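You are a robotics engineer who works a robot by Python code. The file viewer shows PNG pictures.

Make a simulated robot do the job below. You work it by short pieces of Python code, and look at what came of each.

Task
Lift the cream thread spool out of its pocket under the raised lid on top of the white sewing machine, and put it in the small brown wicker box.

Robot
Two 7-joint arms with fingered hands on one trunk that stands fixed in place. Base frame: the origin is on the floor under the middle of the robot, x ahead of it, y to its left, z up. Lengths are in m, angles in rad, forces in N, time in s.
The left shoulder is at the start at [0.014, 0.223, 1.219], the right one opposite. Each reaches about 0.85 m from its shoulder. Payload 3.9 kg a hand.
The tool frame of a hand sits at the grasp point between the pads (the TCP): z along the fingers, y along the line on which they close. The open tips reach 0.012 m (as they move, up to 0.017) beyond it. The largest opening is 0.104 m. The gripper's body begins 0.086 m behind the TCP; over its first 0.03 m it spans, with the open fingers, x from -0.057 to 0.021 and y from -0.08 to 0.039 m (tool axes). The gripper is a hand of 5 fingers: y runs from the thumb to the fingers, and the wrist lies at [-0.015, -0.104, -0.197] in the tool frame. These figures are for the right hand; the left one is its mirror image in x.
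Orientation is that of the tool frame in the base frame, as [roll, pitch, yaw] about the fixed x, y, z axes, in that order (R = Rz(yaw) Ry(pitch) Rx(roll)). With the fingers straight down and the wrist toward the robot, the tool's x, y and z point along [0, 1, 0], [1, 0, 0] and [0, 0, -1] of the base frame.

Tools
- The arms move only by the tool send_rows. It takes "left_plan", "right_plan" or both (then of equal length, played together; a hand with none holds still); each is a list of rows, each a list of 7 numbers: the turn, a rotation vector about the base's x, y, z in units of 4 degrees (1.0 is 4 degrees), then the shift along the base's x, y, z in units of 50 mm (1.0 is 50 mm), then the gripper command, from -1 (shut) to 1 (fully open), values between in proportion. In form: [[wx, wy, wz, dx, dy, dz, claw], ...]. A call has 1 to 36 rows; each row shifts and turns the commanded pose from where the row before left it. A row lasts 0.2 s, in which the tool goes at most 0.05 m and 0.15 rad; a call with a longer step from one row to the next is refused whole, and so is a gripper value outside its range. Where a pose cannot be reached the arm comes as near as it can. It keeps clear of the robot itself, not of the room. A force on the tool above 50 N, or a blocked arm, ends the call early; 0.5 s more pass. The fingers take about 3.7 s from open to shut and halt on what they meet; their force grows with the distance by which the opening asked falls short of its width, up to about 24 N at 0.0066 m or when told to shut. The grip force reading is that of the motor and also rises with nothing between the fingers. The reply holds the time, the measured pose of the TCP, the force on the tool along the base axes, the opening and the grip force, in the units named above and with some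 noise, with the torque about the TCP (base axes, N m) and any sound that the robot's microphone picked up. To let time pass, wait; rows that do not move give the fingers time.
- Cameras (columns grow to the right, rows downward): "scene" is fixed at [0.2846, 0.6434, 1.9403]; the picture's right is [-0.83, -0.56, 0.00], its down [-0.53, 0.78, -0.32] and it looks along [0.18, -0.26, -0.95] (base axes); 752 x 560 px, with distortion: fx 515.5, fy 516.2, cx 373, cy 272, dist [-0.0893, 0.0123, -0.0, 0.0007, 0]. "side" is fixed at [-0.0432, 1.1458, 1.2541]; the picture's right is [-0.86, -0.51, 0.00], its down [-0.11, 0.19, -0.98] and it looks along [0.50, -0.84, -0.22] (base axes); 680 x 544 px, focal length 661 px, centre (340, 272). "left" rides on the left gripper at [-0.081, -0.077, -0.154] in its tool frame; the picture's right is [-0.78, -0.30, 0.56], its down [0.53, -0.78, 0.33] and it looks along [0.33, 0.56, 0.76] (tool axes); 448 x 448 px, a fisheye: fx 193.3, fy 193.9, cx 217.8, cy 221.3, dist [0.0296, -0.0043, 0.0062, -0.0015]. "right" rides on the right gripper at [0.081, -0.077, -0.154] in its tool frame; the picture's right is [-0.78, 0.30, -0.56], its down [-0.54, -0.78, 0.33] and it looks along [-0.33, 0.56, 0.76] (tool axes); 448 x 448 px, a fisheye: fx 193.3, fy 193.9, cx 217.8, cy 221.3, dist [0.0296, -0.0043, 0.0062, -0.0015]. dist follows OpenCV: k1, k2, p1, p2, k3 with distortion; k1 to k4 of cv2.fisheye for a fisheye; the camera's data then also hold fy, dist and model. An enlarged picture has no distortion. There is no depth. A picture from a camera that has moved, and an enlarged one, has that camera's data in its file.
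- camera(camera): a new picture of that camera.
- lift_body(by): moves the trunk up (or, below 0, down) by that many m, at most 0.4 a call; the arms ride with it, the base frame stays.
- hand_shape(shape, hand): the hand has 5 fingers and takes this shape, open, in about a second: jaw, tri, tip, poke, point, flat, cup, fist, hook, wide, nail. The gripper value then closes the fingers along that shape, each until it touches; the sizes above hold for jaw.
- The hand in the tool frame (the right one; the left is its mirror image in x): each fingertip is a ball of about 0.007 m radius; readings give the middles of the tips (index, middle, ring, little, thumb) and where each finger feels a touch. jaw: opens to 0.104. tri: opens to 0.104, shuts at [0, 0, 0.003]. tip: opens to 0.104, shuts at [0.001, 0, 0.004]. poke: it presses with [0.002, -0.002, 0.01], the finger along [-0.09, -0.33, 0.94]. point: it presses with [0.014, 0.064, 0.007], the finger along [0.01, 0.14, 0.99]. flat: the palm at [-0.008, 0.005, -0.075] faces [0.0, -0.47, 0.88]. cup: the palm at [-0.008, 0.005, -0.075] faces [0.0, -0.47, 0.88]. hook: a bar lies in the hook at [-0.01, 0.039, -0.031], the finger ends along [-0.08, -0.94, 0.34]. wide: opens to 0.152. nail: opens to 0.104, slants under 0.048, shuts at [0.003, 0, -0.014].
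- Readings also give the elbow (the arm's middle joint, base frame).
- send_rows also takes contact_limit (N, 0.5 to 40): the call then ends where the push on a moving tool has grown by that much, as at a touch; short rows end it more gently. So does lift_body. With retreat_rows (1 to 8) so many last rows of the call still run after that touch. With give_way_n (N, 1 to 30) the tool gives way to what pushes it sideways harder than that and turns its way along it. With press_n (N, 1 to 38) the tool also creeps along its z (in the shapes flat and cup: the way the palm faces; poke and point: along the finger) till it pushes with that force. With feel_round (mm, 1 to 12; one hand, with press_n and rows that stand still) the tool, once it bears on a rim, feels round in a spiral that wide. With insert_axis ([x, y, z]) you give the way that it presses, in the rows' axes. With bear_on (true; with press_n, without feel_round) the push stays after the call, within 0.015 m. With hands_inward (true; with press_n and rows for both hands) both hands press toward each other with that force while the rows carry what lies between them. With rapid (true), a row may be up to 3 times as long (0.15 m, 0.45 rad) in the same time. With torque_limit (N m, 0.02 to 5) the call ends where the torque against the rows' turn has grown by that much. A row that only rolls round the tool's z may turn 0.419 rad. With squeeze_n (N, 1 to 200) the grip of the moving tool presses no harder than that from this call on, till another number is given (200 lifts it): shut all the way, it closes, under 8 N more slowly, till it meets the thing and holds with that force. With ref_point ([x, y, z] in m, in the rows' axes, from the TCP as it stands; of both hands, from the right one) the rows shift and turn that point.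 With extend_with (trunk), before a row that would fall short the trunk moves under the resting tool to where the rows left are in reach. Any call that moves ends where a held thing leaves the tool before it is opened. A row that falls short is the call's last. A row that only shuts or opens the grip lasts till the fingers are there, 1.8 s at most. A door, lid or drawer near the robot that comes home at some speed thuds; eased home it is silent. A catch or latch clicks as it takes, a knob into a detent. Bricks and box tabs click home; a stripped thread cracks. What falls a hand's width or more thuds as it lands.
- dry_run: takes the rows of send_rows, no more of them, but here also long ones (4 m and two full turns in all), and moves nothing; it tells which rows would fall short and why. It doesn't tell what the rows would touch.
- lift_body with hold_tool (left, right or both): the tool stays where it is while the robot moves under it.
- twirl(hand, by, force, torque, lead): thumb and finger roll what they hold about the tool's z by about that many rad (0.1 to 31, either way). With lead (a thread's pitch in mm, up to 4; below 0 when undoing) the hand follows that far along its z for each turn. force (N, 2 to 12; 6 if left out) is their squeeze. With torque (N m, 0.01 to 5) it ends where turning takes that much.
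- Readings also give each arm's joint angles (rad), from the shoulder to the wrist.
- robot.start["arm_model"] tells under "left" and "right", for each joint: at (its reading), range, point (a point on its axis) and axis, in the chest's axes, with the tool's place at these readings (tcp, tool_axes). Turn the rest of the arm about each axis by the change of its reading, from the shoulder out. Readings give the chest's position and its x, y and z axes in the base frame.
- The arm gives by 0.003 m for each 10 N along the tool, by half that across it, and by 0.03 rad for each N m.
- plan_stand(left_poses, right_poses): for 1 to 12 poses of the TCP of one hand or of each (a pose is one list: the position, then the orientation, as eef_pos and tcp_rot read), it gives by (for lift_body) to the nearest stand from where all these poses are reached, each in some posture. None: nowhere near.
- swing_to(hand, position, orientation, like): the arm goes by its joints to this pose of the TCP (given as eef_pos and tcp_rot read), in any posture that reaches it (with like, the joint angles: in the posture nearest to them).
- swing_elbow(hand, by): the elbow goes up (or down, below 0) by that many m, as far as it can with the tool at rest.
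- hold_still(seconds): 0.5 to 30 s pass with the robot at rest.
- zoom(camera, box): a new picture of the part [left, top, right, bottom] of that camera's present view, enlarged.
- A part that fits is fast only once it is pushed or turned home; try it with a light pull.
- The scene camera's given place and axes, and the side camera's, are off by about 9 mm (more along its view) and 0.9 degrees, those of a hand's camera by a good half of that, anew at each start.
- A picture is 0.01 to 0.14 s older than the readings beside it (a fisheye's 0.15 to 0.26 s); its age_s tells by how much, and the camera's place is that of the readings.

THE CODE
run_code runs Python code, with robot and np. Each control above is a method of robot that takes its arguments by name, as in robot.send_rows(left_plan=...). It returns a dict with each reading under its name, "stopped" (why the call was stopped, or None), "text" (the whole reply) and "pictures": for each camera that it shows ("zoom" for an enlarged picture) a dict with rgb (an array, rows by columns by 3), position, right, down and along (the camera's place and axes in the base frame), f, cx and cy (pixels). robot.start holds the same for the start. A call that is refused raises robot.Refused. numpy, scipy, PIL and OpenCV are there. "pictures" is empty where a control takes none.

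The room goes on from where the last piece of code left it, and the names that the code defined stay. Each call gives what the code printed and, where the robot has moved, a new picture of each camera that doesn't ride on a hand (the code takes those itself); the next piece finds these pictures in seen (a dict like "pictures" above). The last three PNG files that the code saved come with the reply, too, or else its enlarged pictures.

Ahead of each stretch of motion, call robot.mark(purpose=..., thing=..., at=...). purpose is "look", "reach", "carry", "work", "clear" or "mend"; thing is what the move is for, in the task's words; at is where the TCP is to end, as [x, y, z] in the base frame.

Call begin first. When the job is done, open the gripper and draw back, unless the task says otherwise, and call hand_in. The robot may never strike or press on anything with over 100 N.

Request:
begin()

```text
The code runs in /workdir/runs/start0.
time: 0.0
left_eef_pos: [0.3323, 0.4497, 1.2894]
left_tcp_rot: [3.141, 0.001, 1.571]
left_contact_force: [-0.4, -0.1, 0.1]
left_torque: [0.02, -0.01, -0.02]
left_width: 0.1037
left_grasp_force: 0.1
left_shape: jaw
left_fingertips: [[-0.0063, 0.0584, 0.0027], [0.0106, 0.0587, 0.004], [0.0275, 0.0602, -0.0005], [0.0425, 0.0567, -0.0192], [0.0001, -0.0587, 0.002]]
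left_joint angles: [0.407, 1.812, 0.335, 1.822, 1.815, -1.585, 0.323]
left_elbow: [0.0008, 0.5385, 1.3041]
right_eef_pos: [0.4341, 0.0414, 1.2485]
right_tcp_rot: [3.142, 0.0, 1.57]
right_contact_force: [-1.4, 0.4, -0.3]
right_torque: [-0.01, -0.01, -0.02]
right_width: 0.1038
right_grasp_force: 0.0
right_shape: jaw
right_fingertips: [[0.0061, 0.0585, 0.0033], [-0.0115, 0.0586, 0.0044], [-0.028, 0.0585, -0.0003], [-0.0433, 0.0573, -0.0183], [-0.0009, -0.0587, 0.0015]]
right_joint angles: [2.211, 0.211, -1.574, 1.634, -1.588, 1.564, -1.717]
right_elbow: [0.2762, -0.2734, 1.4101]
trunk travel left (down, up): [-0.333, 0.058]
chest position: [-0.0262, 0.0022, 1.2199]
chest axes: [[0.9999, 0.0, -0.0137], [0.0, 1.0, -0.0022], [0.0137, 0.0022, 0.9999]]
at 0 s; pictures: scene, side
```

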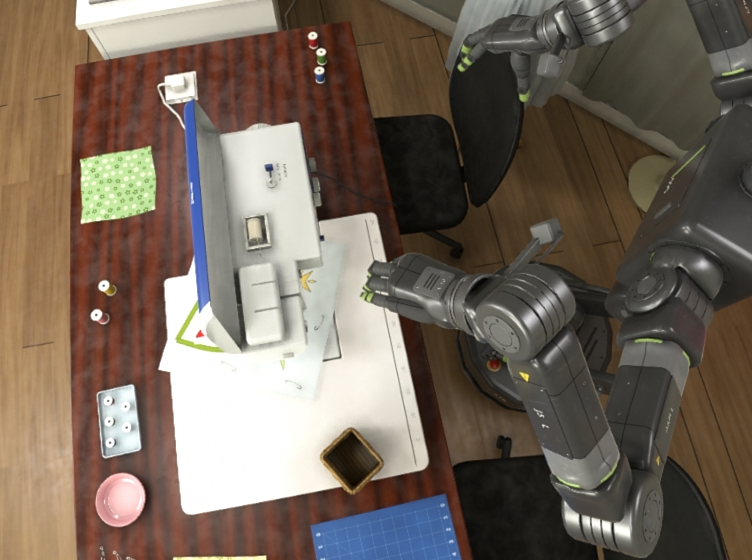

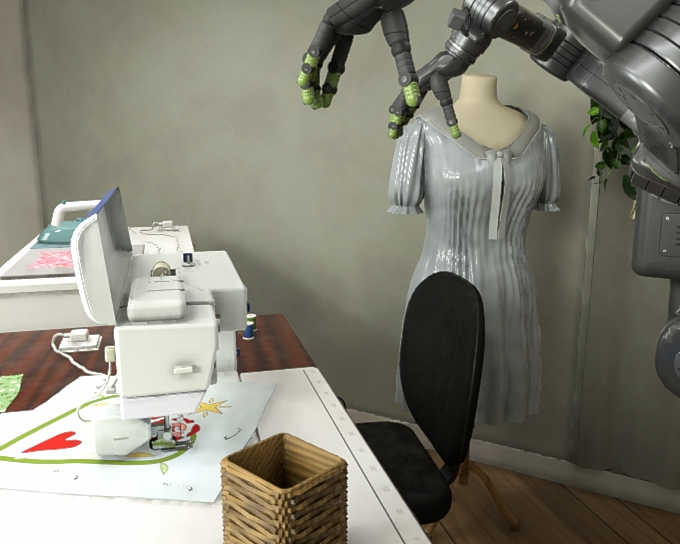

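```python
from PIL import Image
import json
print(robot.start.keys())
print(robot.start['arm_model'])
for k,v in robot.start['pictures'].items():
    print(k,{a:b for a,b in v.items() if a!='rgb'})
z1=robot.zoom(camera='scene',box=[210,185,304,279])
z2=robot.zoom(camera='side',box=[110,225,220,335])
z3=robot.zoom(camera='scene',box=[150,90,410,380])
for i,z in enumerate([z1,z2,z3]):
    p=z['pictures']['zoom']; print({a:b for a,b in p.items() if a!='rgb'}, p['rgb'].shape)
    Image.fromarray(p['rgb']).save(f'z{i}.png')
```

```text
dict_keys(['stopped', 'text', 'time', 'left_eef_pos', 'left_tcp_rot', 'left_contact_force', 'left_torque', 'left_width', 'left_grasp_force', 'left_shape', 'left_fingertips', 'left_joint angles', 'left_elbow', 'right_eef_pos', 'right_tcp_rot', 'right_contact_force', 'right_torque', 'right_width', 'right_grasp_force', 'right_shape', 'right_fingertips', 'right_joint angles', 'right_elbow', 'trunk travel left (down, up)', 'chest position', 'chest axes', 'pictures', 'arm_model'])
{'left': {'at': [0.40719, 1.81235, 0.33493, 1.8216, 1.81497, -1.58458, 0.32271], 'range': [[-1.15192, 2.96706], [-0.40143, 2.56563], [-2.56563, 2.56563], [0.03491, 2.51327], [-2.86234, 2.86234], [-2.00713, 2.00713], [-3.00197, 3.00197]], 'point': [[0.0398, 0.1509, 0.0009], [0.0398, 0.2204, 0.0011], [0.0305, 0.3158, 0.0229], [0.0236, 0.5367, 0.0871], [0.0971, 0.5243, 0.1519], [0.2495, 0.4588, 0.2734], [0.2832, 0.459, 0.2299]], 'axis': [[0.0, -1.0, -0.0022], [0.9182, -0.0008, 0.3961], [0.0948, -0.9705, -0.2217], [0.665, 0.2274, -0.7113], [-0.7411, 0.3184, -0.5911], [-0.2501, -0.9479, -0.1971], [-0.6128, -0.0026, 0.7902]], 'slides': [False, False, False, False, False, False, False], 'tcp': [0.3567, 0.4445, 0.0776], 'tool_axes': [[-0.0005, 1.0, 0.0028], [0.9999, 0.0005, 0.0139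], [0.0139, 0.0029, -0.9999]]}, 'right': {'at': [2.21168, 0.21153, -1.57394, 1.6331, -1.5886, 1.56399, -1.71775], 'range': [[-1.15192, 2.96706], [-0.40143, 2.56563], [-2.56563, 2.56563], [0.03491, 2.51327], [-2.86234, 2.86234], [-2.00713, 2.00713], [-3.00197, 3.00197]], 'point': [[0.0398, -0.1562, 0.0003], [0.0398, -0.2257, 0.0001], [0.1168, -0.2465, 0.0575], [0.2999, -0.2753, 0.194], [0.3275, -0.1827, 0.2144], [0.3524, 0.0206, 0.2326], [0.3861, 0.0208, 0.1891]], 'axis': [[0.0, -1.0, -0.0022], [0.598, 0.0018, -0.8015], [0.7836, -0.2112, 0.5842], [-0.5975, 0.0014, 0.8019], [0.121, 0.9887, 0.0885], [-0.7819, 0.1499, -0.6051], [0.6123, 0.0027, -0.7906]], 'slides': [False, False, False, False, False, False, False], 'tcp': [0.4594, 0.0363, 0.0368], 'tool_axes': [[0.0012, 1.0, 0.0043], [0.9999, -0.0012, 0.0132], [0.0132, 0.0043, -0.9999]]}}
scene {'position': array([0.2846, 0.6434, 1.9403]), 'right': array([-0.826 , -0.5637,  0.    ]), 'down': array([-0.5348,  0.7836, -0.3161]), 'along': array([ 0.1782, -0.261 , -0.9487]), 'f': 515.5, 'cx': 373.0, 'cy': 272.0, 'fy': 516.2, 'dist': array([-0.0893,  0.0123, -0.    ,  0.0007,  0.    ]), 'model': 'radial', 'age_s': 0.058}
right {'position': array([0.3579, 0.1229, 1.4022]), 'right': array([ 0.2964, -0.776 ,  0.5567]), 'down': array([-0.7775, -0.5346, -0.3313]), 'along': array([ 0.5547, -0.3347, -0.7617]), 'f': 193.3, 'cx': 217.8, 'cy': 221.3, 'fy': 193.9, 'dist': array([ 0.0296, -0.0043,  0.0062, -0.0015]), 'model': 'fisheye', 'age_s': 0.187}
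left {'position': array([0.2545, 0.3684, 1.4437]), 'right': array([-0.2956, -0.7769, -0.5559]), 'down': array([-0.7773,  0.5339, -0.3329]), 'along': array([ 0.5555,  0.3337, -0.7617]), 'f': 193.3, 'cx': 217.8, 'cy': 221.3, 'fy': 193.9, 'dist': array([ 0.0296, -0.0043,  0.0062, -0.0015]), 'model': 'fisheye', 'age_s': 0.22}
side {'position': array([-0.0432,  1.1458,  1.2541]), 'right': array([-0.8619, -0.5071,  0.    ]), 'down': array([-0.1095,  0.1861, -0.9764]), 'along': array([ 0.4952, -0.8415, -0.216 ]), 'f': 661.0, 'cx': 340.0, 'cy': 272.0, 'age_s': 0.101}
{'position': array([0.2846, 0.6434, 1.9403]), 'right': array([-0.826 , -0.5637,  0.    ]), 'down': array([-0.5348,  0.7836, -0.3161]), 'along': array([ 0.1782, -0.261 , -0.9487]), 'f': 3043.6, 'cx': 1067.4, 'cy': 519.2, 'age_s': 0.058} (561, 752, 3)
{'position': array([-0.0432,  1.1458,  1.2541]), 'right': array([-0.8619, -0.5071,  0.    ]), 'down': array([-0.1095,  0.1861, -0.9764]), 'along': array([ 0.4952, -0.8415, -0.216 ]), 'f': 3268.9, 'cx': 1205.5, 'cy': 232.4, 'age_s': 0.101} (544, 680, 3)
{'position': array([0.2846, 0.6434, 1.9403]), 'right': array([-0.826 , -0.5637,  0.    ]), 'down': array([-0.5348,  0.7836, -0.3161]), 'along': array([ 0.1782, -0.261 , -0.9487]), 'f': 972.3, 'cx': 557.3, 'cy': 352.9, 'age_s': 0.058} (561, 752, 3)
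at 0 s; pictures: z0.png, z1.png, z2.png
```

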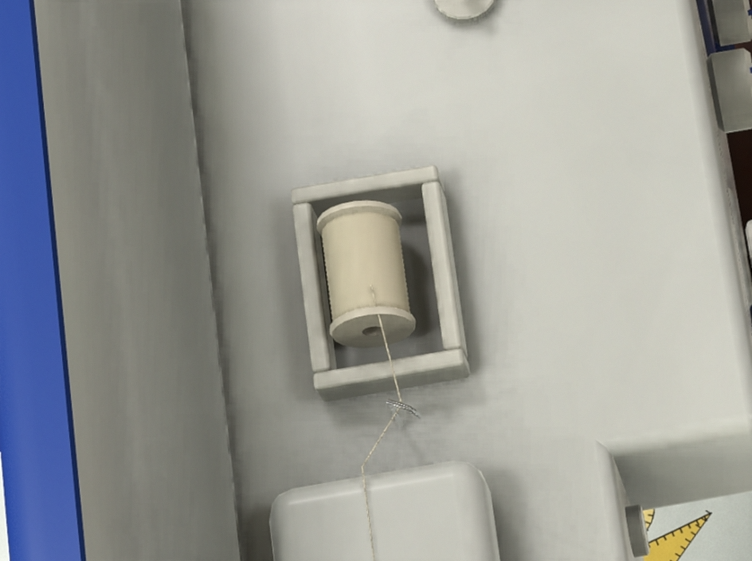

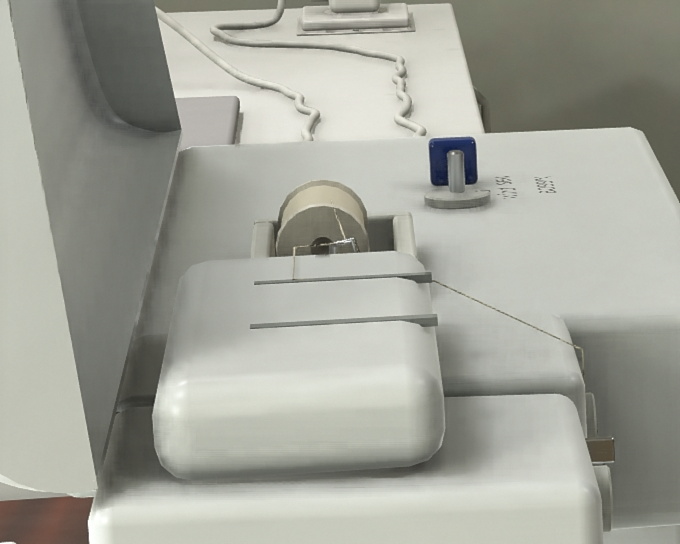

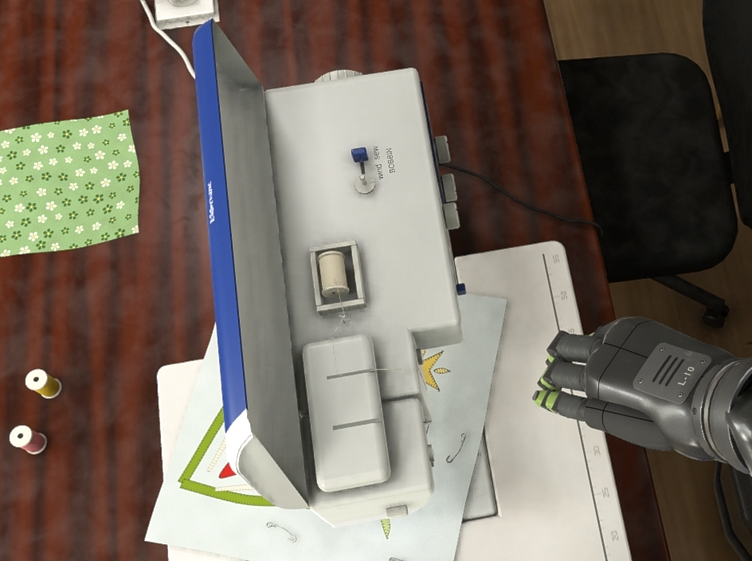

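```python
import cv2
def ray(p,u,v):
    f=p['f']; fy=p.get('fy',f)
    K=np.array([[f,0,p['cx']],[0,fy,p['cy']],[0,0,1.]])
    pt=np.array([[[u,v]]],float)
    m=p.get('model')
    if m=='fisheye': x,y=cv2.fisheye.undistortPoints(pt,K,np.array(p['dist'],float))[0,0]
    elif m=='radial': x,y=cv2.undistortPoints(pt,K,np.array(p['dist'],float))[0,0]
    else: x,y=(u-p['cx'])/f,(v-p['cy'])/fy
    d=x*p['right']+y*p['down']+p['along']
    return np.array(p['position']),d/np.linalg.norm(d)
def proj(p,X):
    X=np.atleast_2d(np.array(X,float))-p['position']
    c=np.stack([X@p['right'],X@p['down'],X@p['along']],1)
    f=p['f']; fy=p.get('fy',f)
    K=np.array([[f,0,p['cx']],[0,fy,p['cy']],[0,0,1.]])
    m=p.get('model')
    if m=='fisheye': return cv2.fisheye.projectPoints(c[None],np.zeros(3),np.zeros(3),K,np.array(p['dist'],float))[0][0]
    d=np.array(p['dist'],float) if m=='radial' else None
    return cv2.projectPoints(c,np.zeros(3),np.zeros(3),K,d)[0][:,0]
def tri(*rs):
    A=np.zeros((3,3));b=np.zeros(3)
    for o,d in rs:
        M=np.eye(3)-np.outer(d,d);A+=M;b+=M@o
    X=np.linalg.solve(A,b)
    return X,[float(np.linalg.norm(np.cross(X-o,d))) for o,d in rs]
def onz(p,u,v,z):
    o,d=ray(p,u,v);return o+d*(z-o[2])/d[2]
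np.set_printoptions(precision=4,suppress=True)
P1=z1['pictures']['zoom'];P2=z2['pictures']['zoom'];P3=z3['pictures']['zoom']
print('hole',tri(ray(P1,372,330),ray(P2,322,246)))
print('far right corner',tri(ray(P1,437,167),ray(P2,411,214)))
print('far left corner',tri(ray(P1,293,189),ray(P2,253,223)))
print('thread start',tri(ray(P1,378,307),ray(P2,334,207)))
for c in ['left','right']:
    r=robot.camera(camera=c)
    p=r['pictures'][c]
    globals()['C0'+c]=p
    Image.fromarray(p['rgb']).resize((896,896),Image.LANCZOS).save(c+'.png')
z4=robot.zoom(camera='scene',box=[305,415,399,509]); P4=z4['pictures']['zoom']
Image.fromarray(P4['rgb']).save('z4.png')
```

```text
hole (array([0.668, 0.465, 1.041]), [0.0050505044514625825, 0.00505050445146238])
far right corner (array([0.6874, 0.4078, 1.0379]), [0.005029533893789374, 0.0050295338937891305])
far left corner (array([0.7218, 0.4404, 1.0374]), [0.004482818655055761, 0.004482818655055809])
thread start (array([0.6667, 0.4602, 1.0521]), [0.004788551058755904, 0.004788551058755996])
at 0 s; pictures: left.png, right.png, z4.png
```

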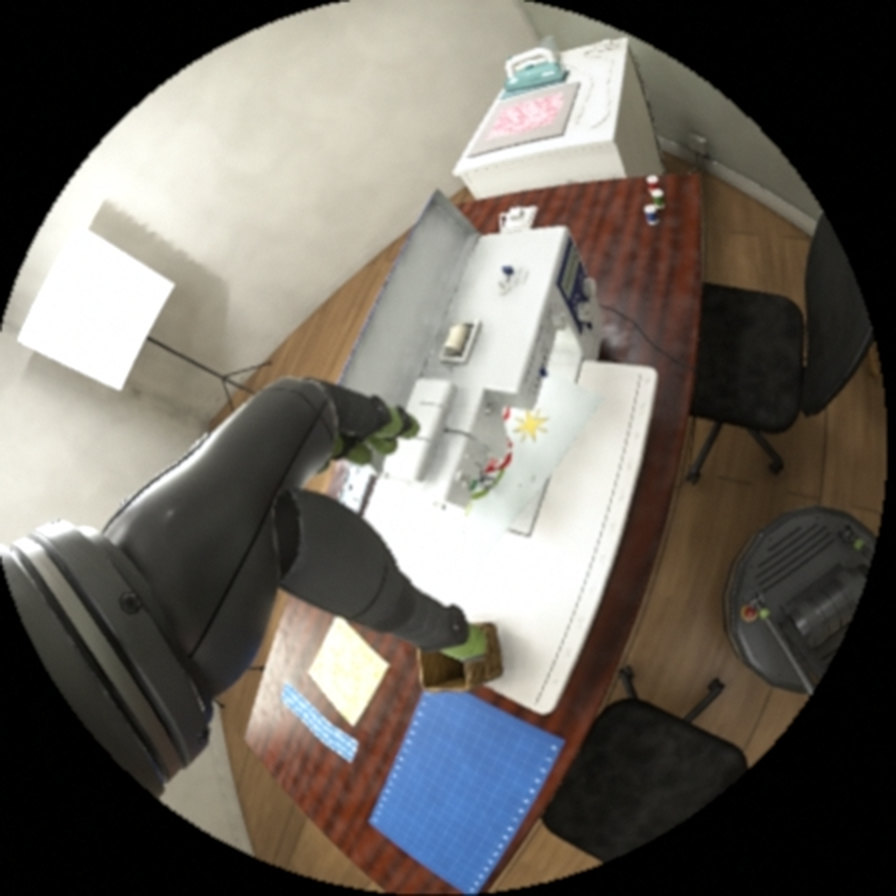

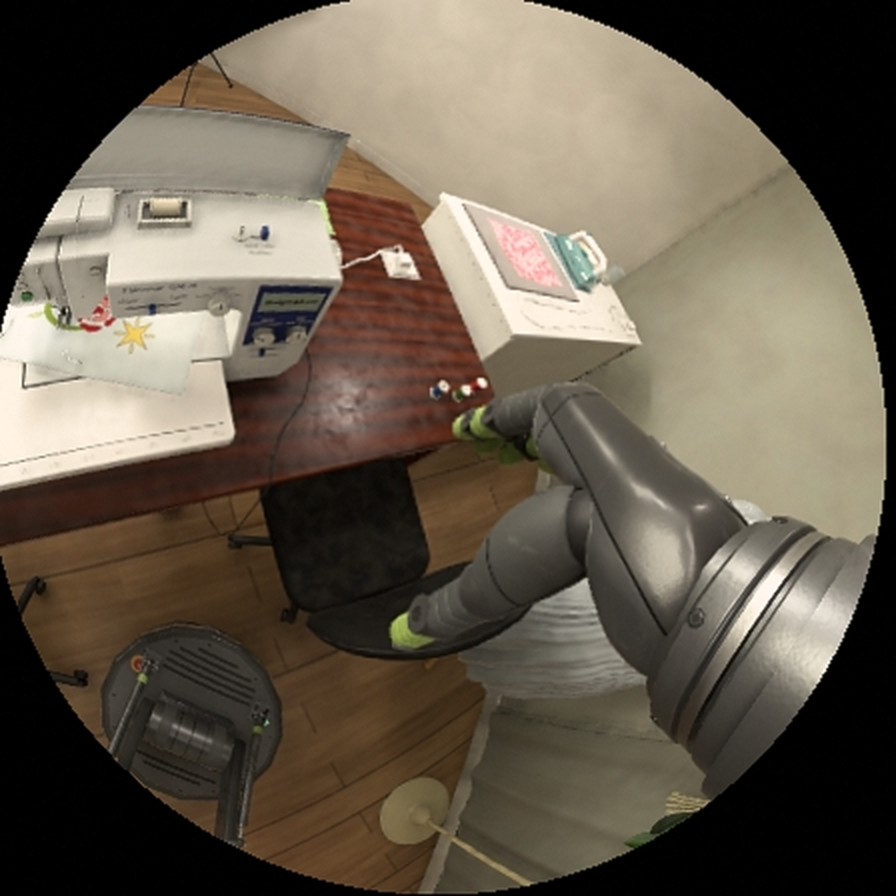

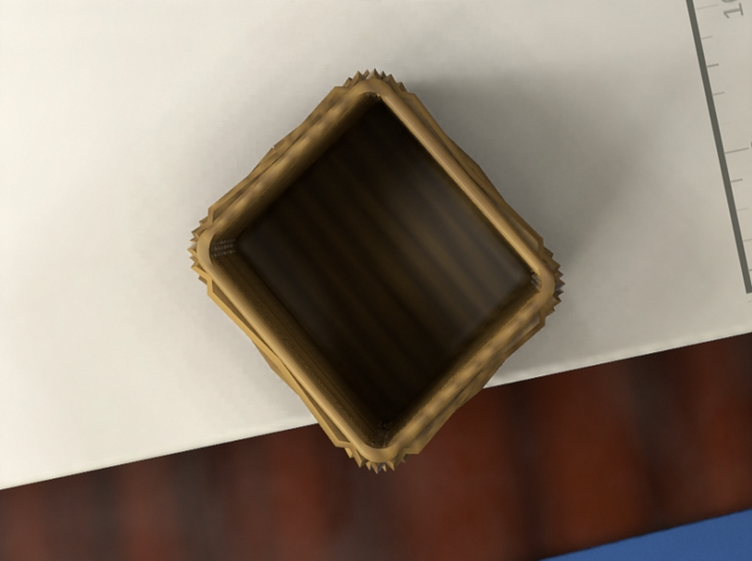

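```python
z5=robot.zoom(camera='side',box=[205,415,365,543]); P5=z5['pictures']['zoom']
z6=robot.zoom(camera='side',box=[40,170,290,370]); P6=z6['pictures']['zoom']
z7=robot.zoom(camera='right',box=[45,70,125,150]); P7=z7['pictures']['zoom']
for n,p in [('a',P5),('b',P6),('c',P7)]:
    Image.fromarray(p['rgb']).save(n+'.png'); print({a:b for a,b in p.items() if a!='rgb'}, p['rgb'].shape)
```

```text
{'position': array([-0.0432,  1.1458,  1.2541]), 'right': array([-0.8619, -0.5071,  0.    ]), 'down': array([-0.1095,  0.1861, -0.9764]), 'along': array([ 0.4952, -0.8415, -0.216 ]), 'f': 2809.2, 'cx': 573.8, 'cy': -607.8, 'age_s': 0.101} (544, 680, 3)
{'position': array([-0.0432,  1.1458,  1.2541]), 'right': array([-0.8619, -0.5071,  0.    ]), 'down': array([-0.1095,  0.1861, -0.9764]), 'along': array([ 0.4952, -0.8415, -0.216 ]), 'f': 1797.9, 'cx': 816.0, 'cy': 277.4, 'age_s': 0.101} (544, 680, 3)
{'position': array([0.3579, 0.1229, 1.4022]), 'right': array([ 0.2964, -0.776 ,  0.5567]), 'down': array([-0.7775, -0.5346, -0.3313]), 'along': array([ 0.5547, -0.3347, -0.7617]), 'f': 259.0, 'cx': 555.2, 'cy': 555.2, 'age_s': 0.187} (448, 448, 3)
at 0 s; pictures: a.png, b.png, c.png
```

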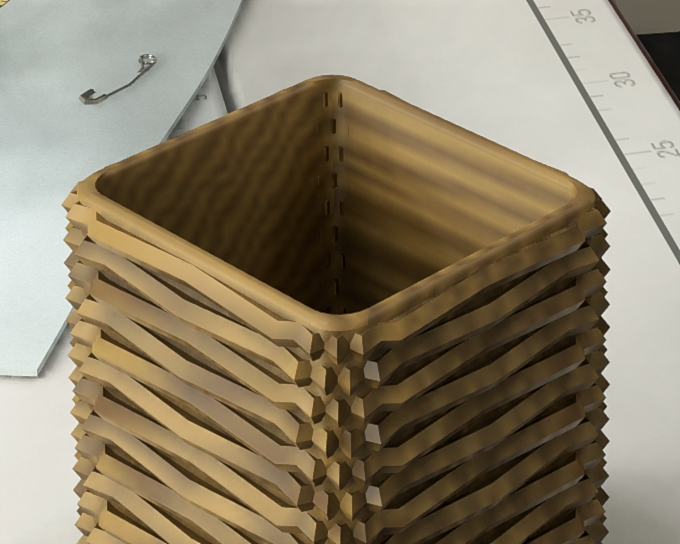

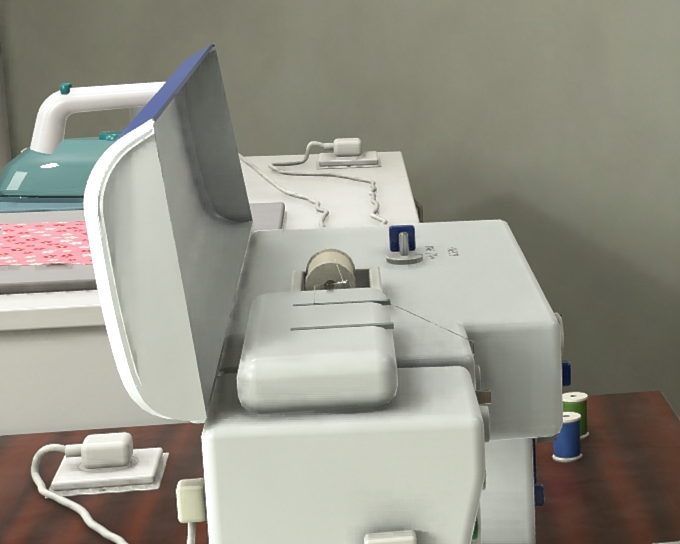

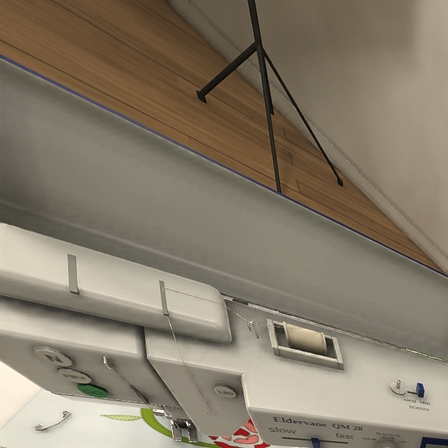

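```python
z8=robot.zoom(camera='right',box=[62,85,102,125]); P8=z8['pictures']['zoom']
z9=robot.zoom(camera='left',box=[195,130,270,205]); P9=z9['pictures']['zoom']
z10=robot.zoom(camera='left',box=[192,290,267,365]); P10=z10['pictures']['zoom']
for n,p in [('a',P8),('b',P9),('c',P10)]:
    Image.fromarray(p['rgb']).resize((896,896),Image.LANCZOS).save(n+'.png'); print({a:b for a,b in p.items() if a!='rgb'}, p['rgb'].shape)
for a,b in [((372,84),(331,79)),((203,249),(85,187)),((381,455),(336,322)),((549,285),(586,190))]:
    print(tri(ray(P4,*a),ray(P5,*b)))
print('lid far top',tri(ray(P3,211,20),ray(P6,213,45)))
print('lid near top',tri(ray(P3,246,410),ray(P6,153,121)))
print('lid near bottom',tri(ray(P3,307,508),ray(P6,206,420)))
print('lid far bottom',tri(ray(P3,265,90),ray(P6,252,220)))
print('mach far right',tri(ray(P3,416,70),ray(P6,504,221)))
```

```text
{'position': array([0.3579, 0.1229, 1.4022]), 'right': array([ 0.2964, -0.776 ,  0.5567]), 'down': array([-0.7775, -0.5346, -0.3313]), 'along': array([ 0.5547, -0.3347, -0.7617]), 'f': 841.7, 'cx': 1070.4, 'cy': 948.6, 'age_s': 0.187} (448, 448, 3)
{'position': array([0.2545, 0.3684, 1.4437]), 'right': array([-0.2956, -0.7769, -0.5559]), 'down': array([-0.7773,  0.5339, -0.3329]), 'along': array([ 0.5555,  0.3337, -0.7617]), 'f': 1033.6, 'cx': 136.1, 'cy': 535.3, 'age_s': 0.22} (448, 448, 3)
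{'position': array([0.2545, 0.3684, 1.4437]), 'right': array([-0.2956, -0.7769, -0.5559]), 'down': array([-0.7773,  0.5339, -0.3329]), 'along': array([ 0.5555,  0.3337, -0.7617]), 'f': 816.0, 'cx': 161.4, 'cy': -301.1, 'age_s': 0.22} (448, 448, 3)
(array([0.3264, 0.6441, 0.949 ]), [0.006028782503608107, 0.006028782503608099])
(array([0.3423, 0.7147, 0.9493]), [0.005694833089010645, 0.005694833089010772])
(array([0.2617, 0.7325, 0.9497]), [0.005327469143877432, 0.005327469143877687])
(array([0.2454, 0.6623, 0.9505]), [0.006200836384945124, 0.006200836384945189])
lid far top (array([0.8978, 0.3316, 1.1496]), [0.004246917579849355, 0.00424691757984946])
lid near top (array([0.6175, 0.6122, 1.1503]), [0.004105701560354301, 0.004105701560354383])
lid near bottom (array([0.5586, 0.6475, 1.0302]), [0.005887282795593289, 0.0058872827955936055])
lid far bottom (array([0.882 , 0.3223, 1.033 ]), [0.003503407818467914, 0.0035034078184677858])
mach far right (array([0.7659, 0.2054, 1.0243]), [0.004807949420040259, 0.004807949420040385])
at 0 s; pictures: a.png, b.png, c.png
```

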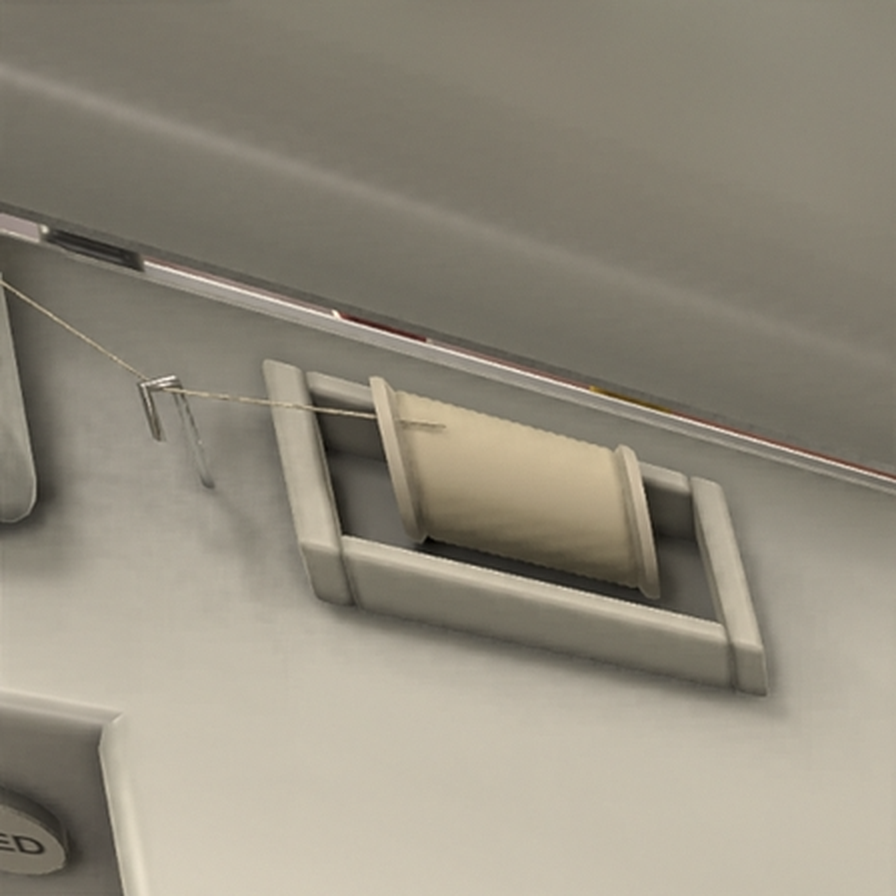

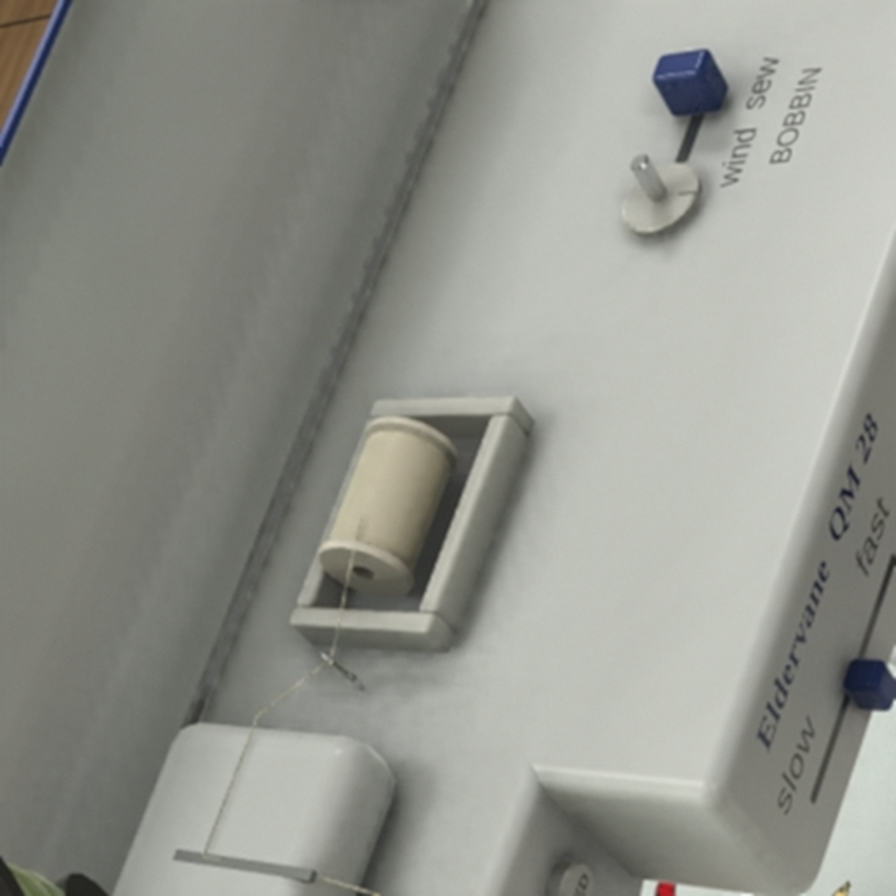

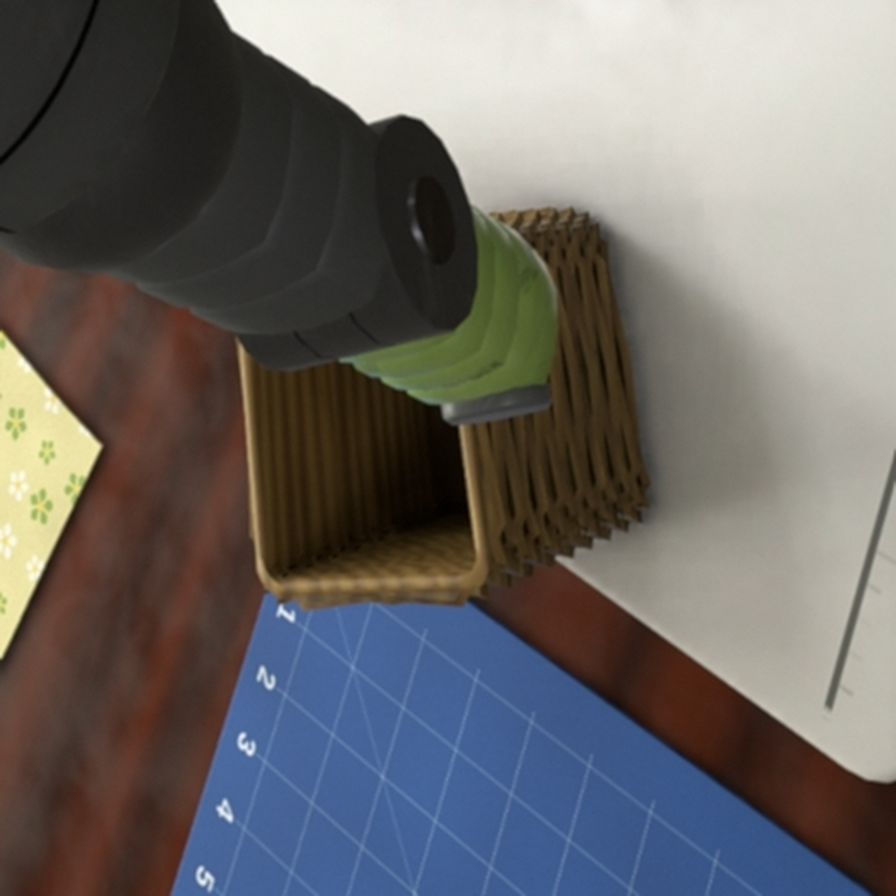

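```python
from scipy.spatial.transform import Rotation as Rot
from PIL import ImageDraw
def pose(r,h='left'):
    return np.array(r[h+'_eef_pos']),Rot.from_euler('xyz',r[h+'_tcp_rot']).as_matrix()
def tips(r,h='left'):
    t,R=pose(r,h); return t+np.array(r[h+'_fingertips'])@R.T
def show(p,name,pts=None,s=1):
    im=Image.fromarray(p['rgb']); im=im.resize((int(im.width*s),int(im.height*s)),Image.LANCZOS)
    d=ImageDraw.Draw(im)
    if pts is not None:
        for u,v in (proj(p,pts)+0.5)*s-0.5: d.ellipse([u-2,v-2,u+2,v+2],fill='red')
    im.save(name)
S=robot.start
P11=robot.zoom(camera='side',box=[280,0,480,160])['pictures']['zoom']
P12=robot.zoom(camera='scene',box=[345,215,505,345])['pictures']['zoom']
P13=robot.zoom(camera='scene',box=[440,0,600,120])['pictures']['zoom']
T=np.vstack([tips(S),tips(S,'right')])
show(P11,'a.png',T,1.5);show(P12,'b.png',T,1.5);show(P13,'c.png',T,1.5)
for p in (P11,P12,P13): print(proj(p,T)*1.5)
```

```text
[[230.8941 500.6327]
 [191.6787 503.9462]
 [146.4025 481.2741]
 [121.9401 391.5963]
 [672.259  485.5177]
 [575.2388 667.5526]
 [596.6009 670.3765]
 [616.943  656.7676]
 [638.9706 606.0474]
 [897.0617 663.1419]]
[[  346.8993   335.6045]
 [  300.3485   400.5163]
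 [  248.7454   454.7305]
 [  221.4366   496.7037]
 [  813.3763   669.1679]
 [  865.23   -1026.6234]
 [  899.1037 -1069.5807]
 [  935.5599 -1125.3806]
 [  984.5116 -1215.8188]
 [ 1282.981   -835.4622]]
[[-297.6922 1796.9427]
 [-344.401  1862.0748]
 [-396.1792 1916.4729]
 [-423.5805 1958.5884]
 [ 170.3674 2131.6378]
 [ 222.3969  430.0933]
 [ 256.3856  386.9904]
 [ 292.9655  331.0011]
 [ 342.0832  240.2561]
 [ 641.5652  621.9031]]
at 0 s; pictures: a.png, b.png, c.png
```

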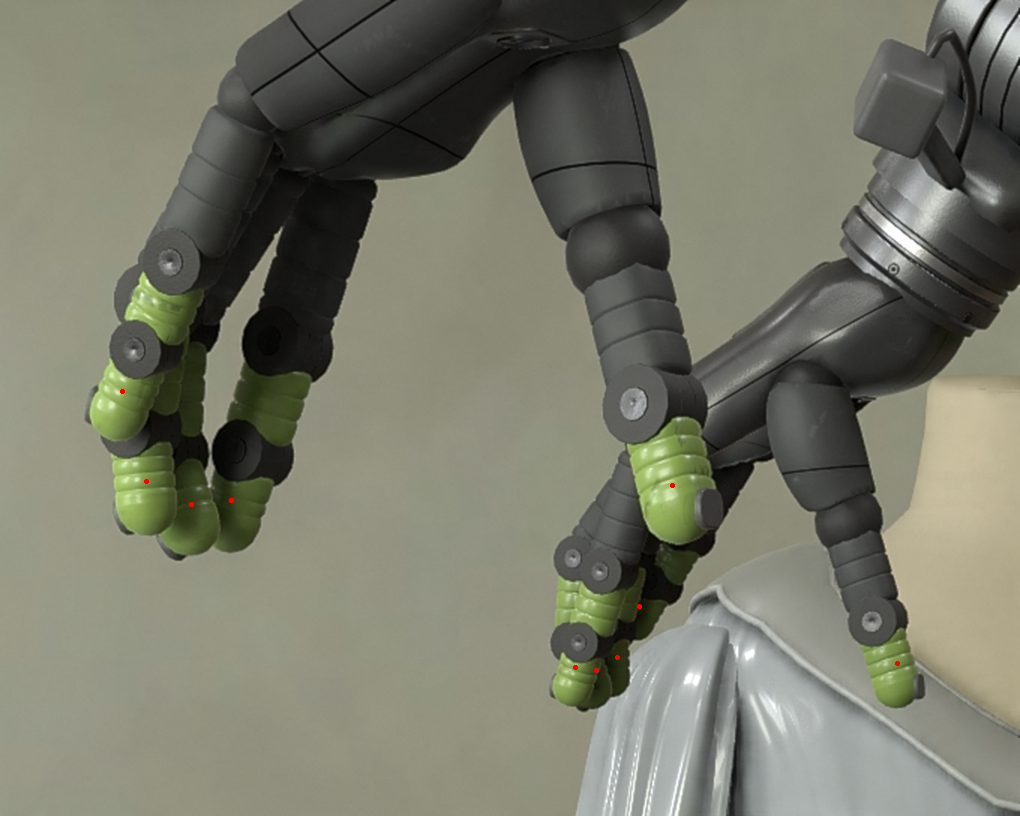

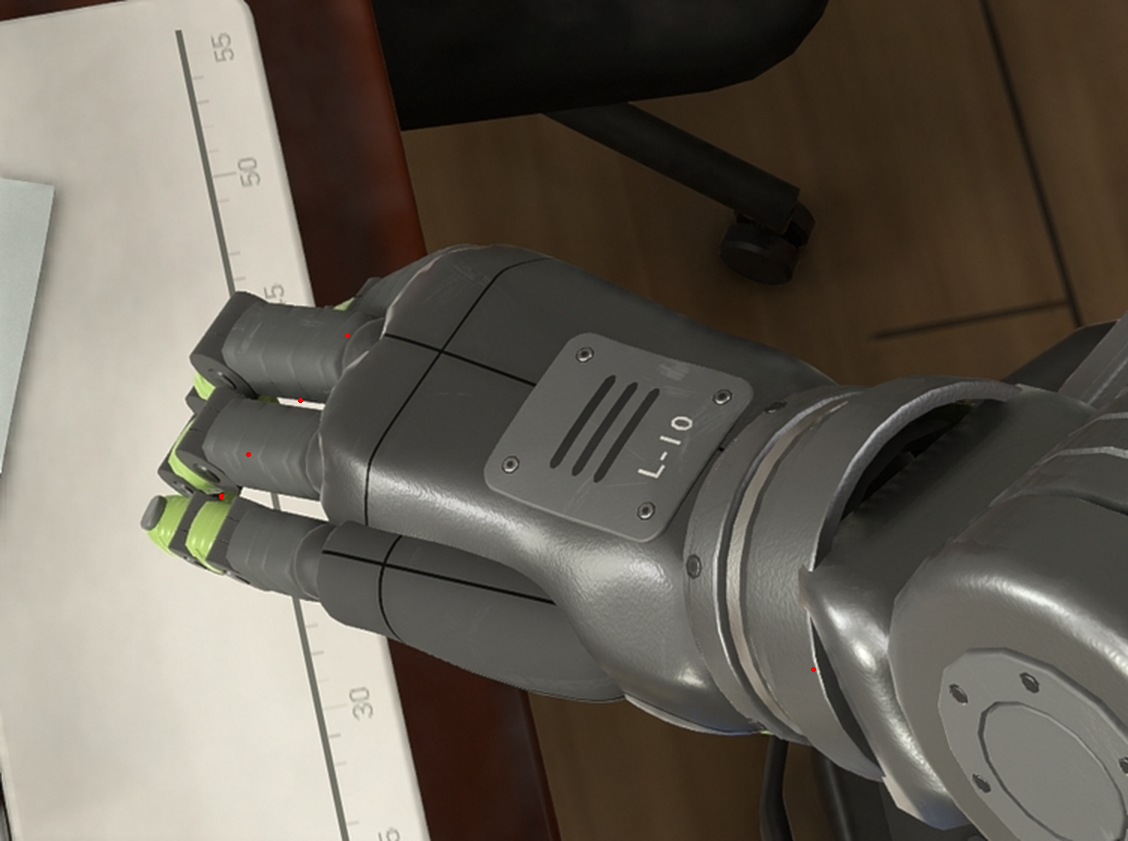

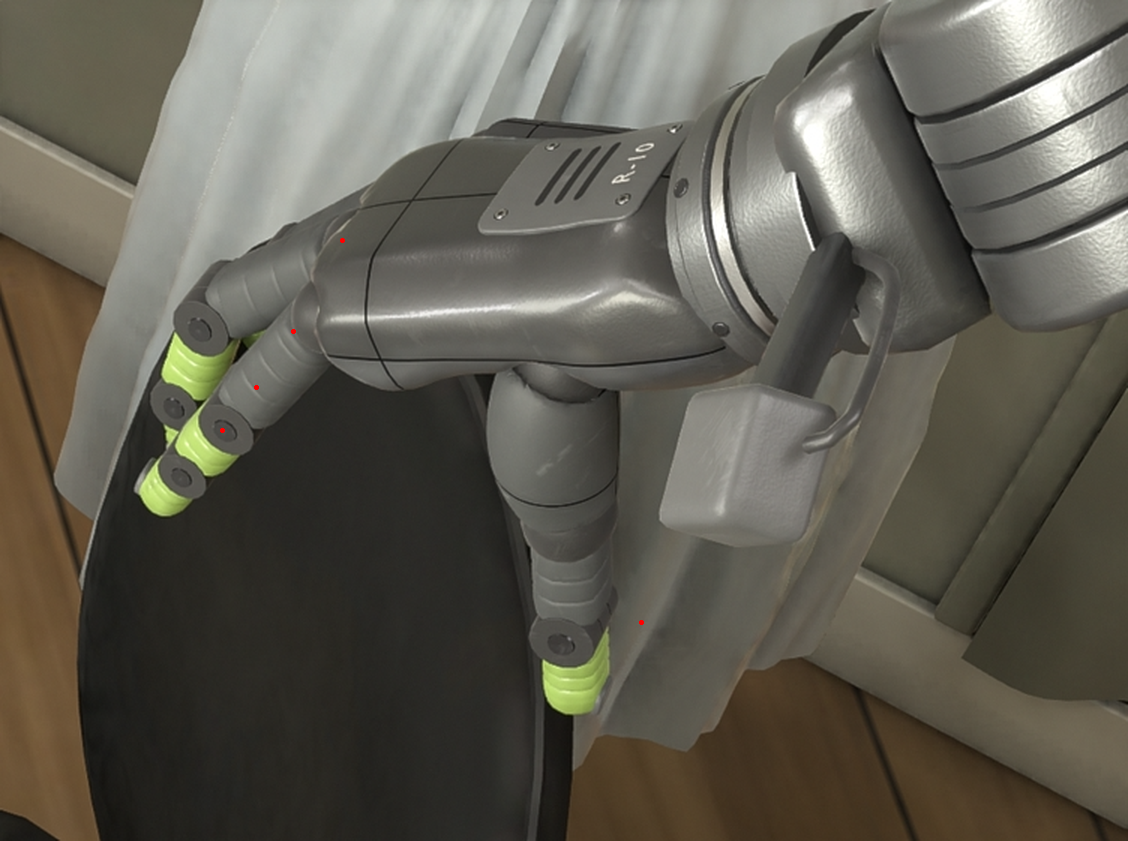

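```python
from scipy.optimize import least_squares
P14=robot.zoom(camera='left',box=[150,180,270,345])['pictures']['zoom']
P15=robot.zoom(camera='right',box=[175,180,295,345])['pictures']['zoom']
show(P14,'a.png',tips(S),2);show(P15,'b.png',tips(S,'right'),2)
print(proj(P14,tips(S))*2,proj(P15,tips(S,'right'))*2)
P16=robot.zoom(camera='scene',box=[290,290,450,500])['pictures']['zoom']
show(P16,'c.png',None,1.5)
```

```text
[[447.788  147.3733]
 [399.3631 185.8747]
 [337.3603 211.1912]
 [242.3963 230.3452]
 [598.354  669.0451]] [[391.0101 152.4219]
 [441.2746 192.2598]
 [500.7493 221.1312]
 [595.196  234.7723]
 [246.5763 673.2527]]
at 0 s; pictures: a.png, b.png, c.png
```

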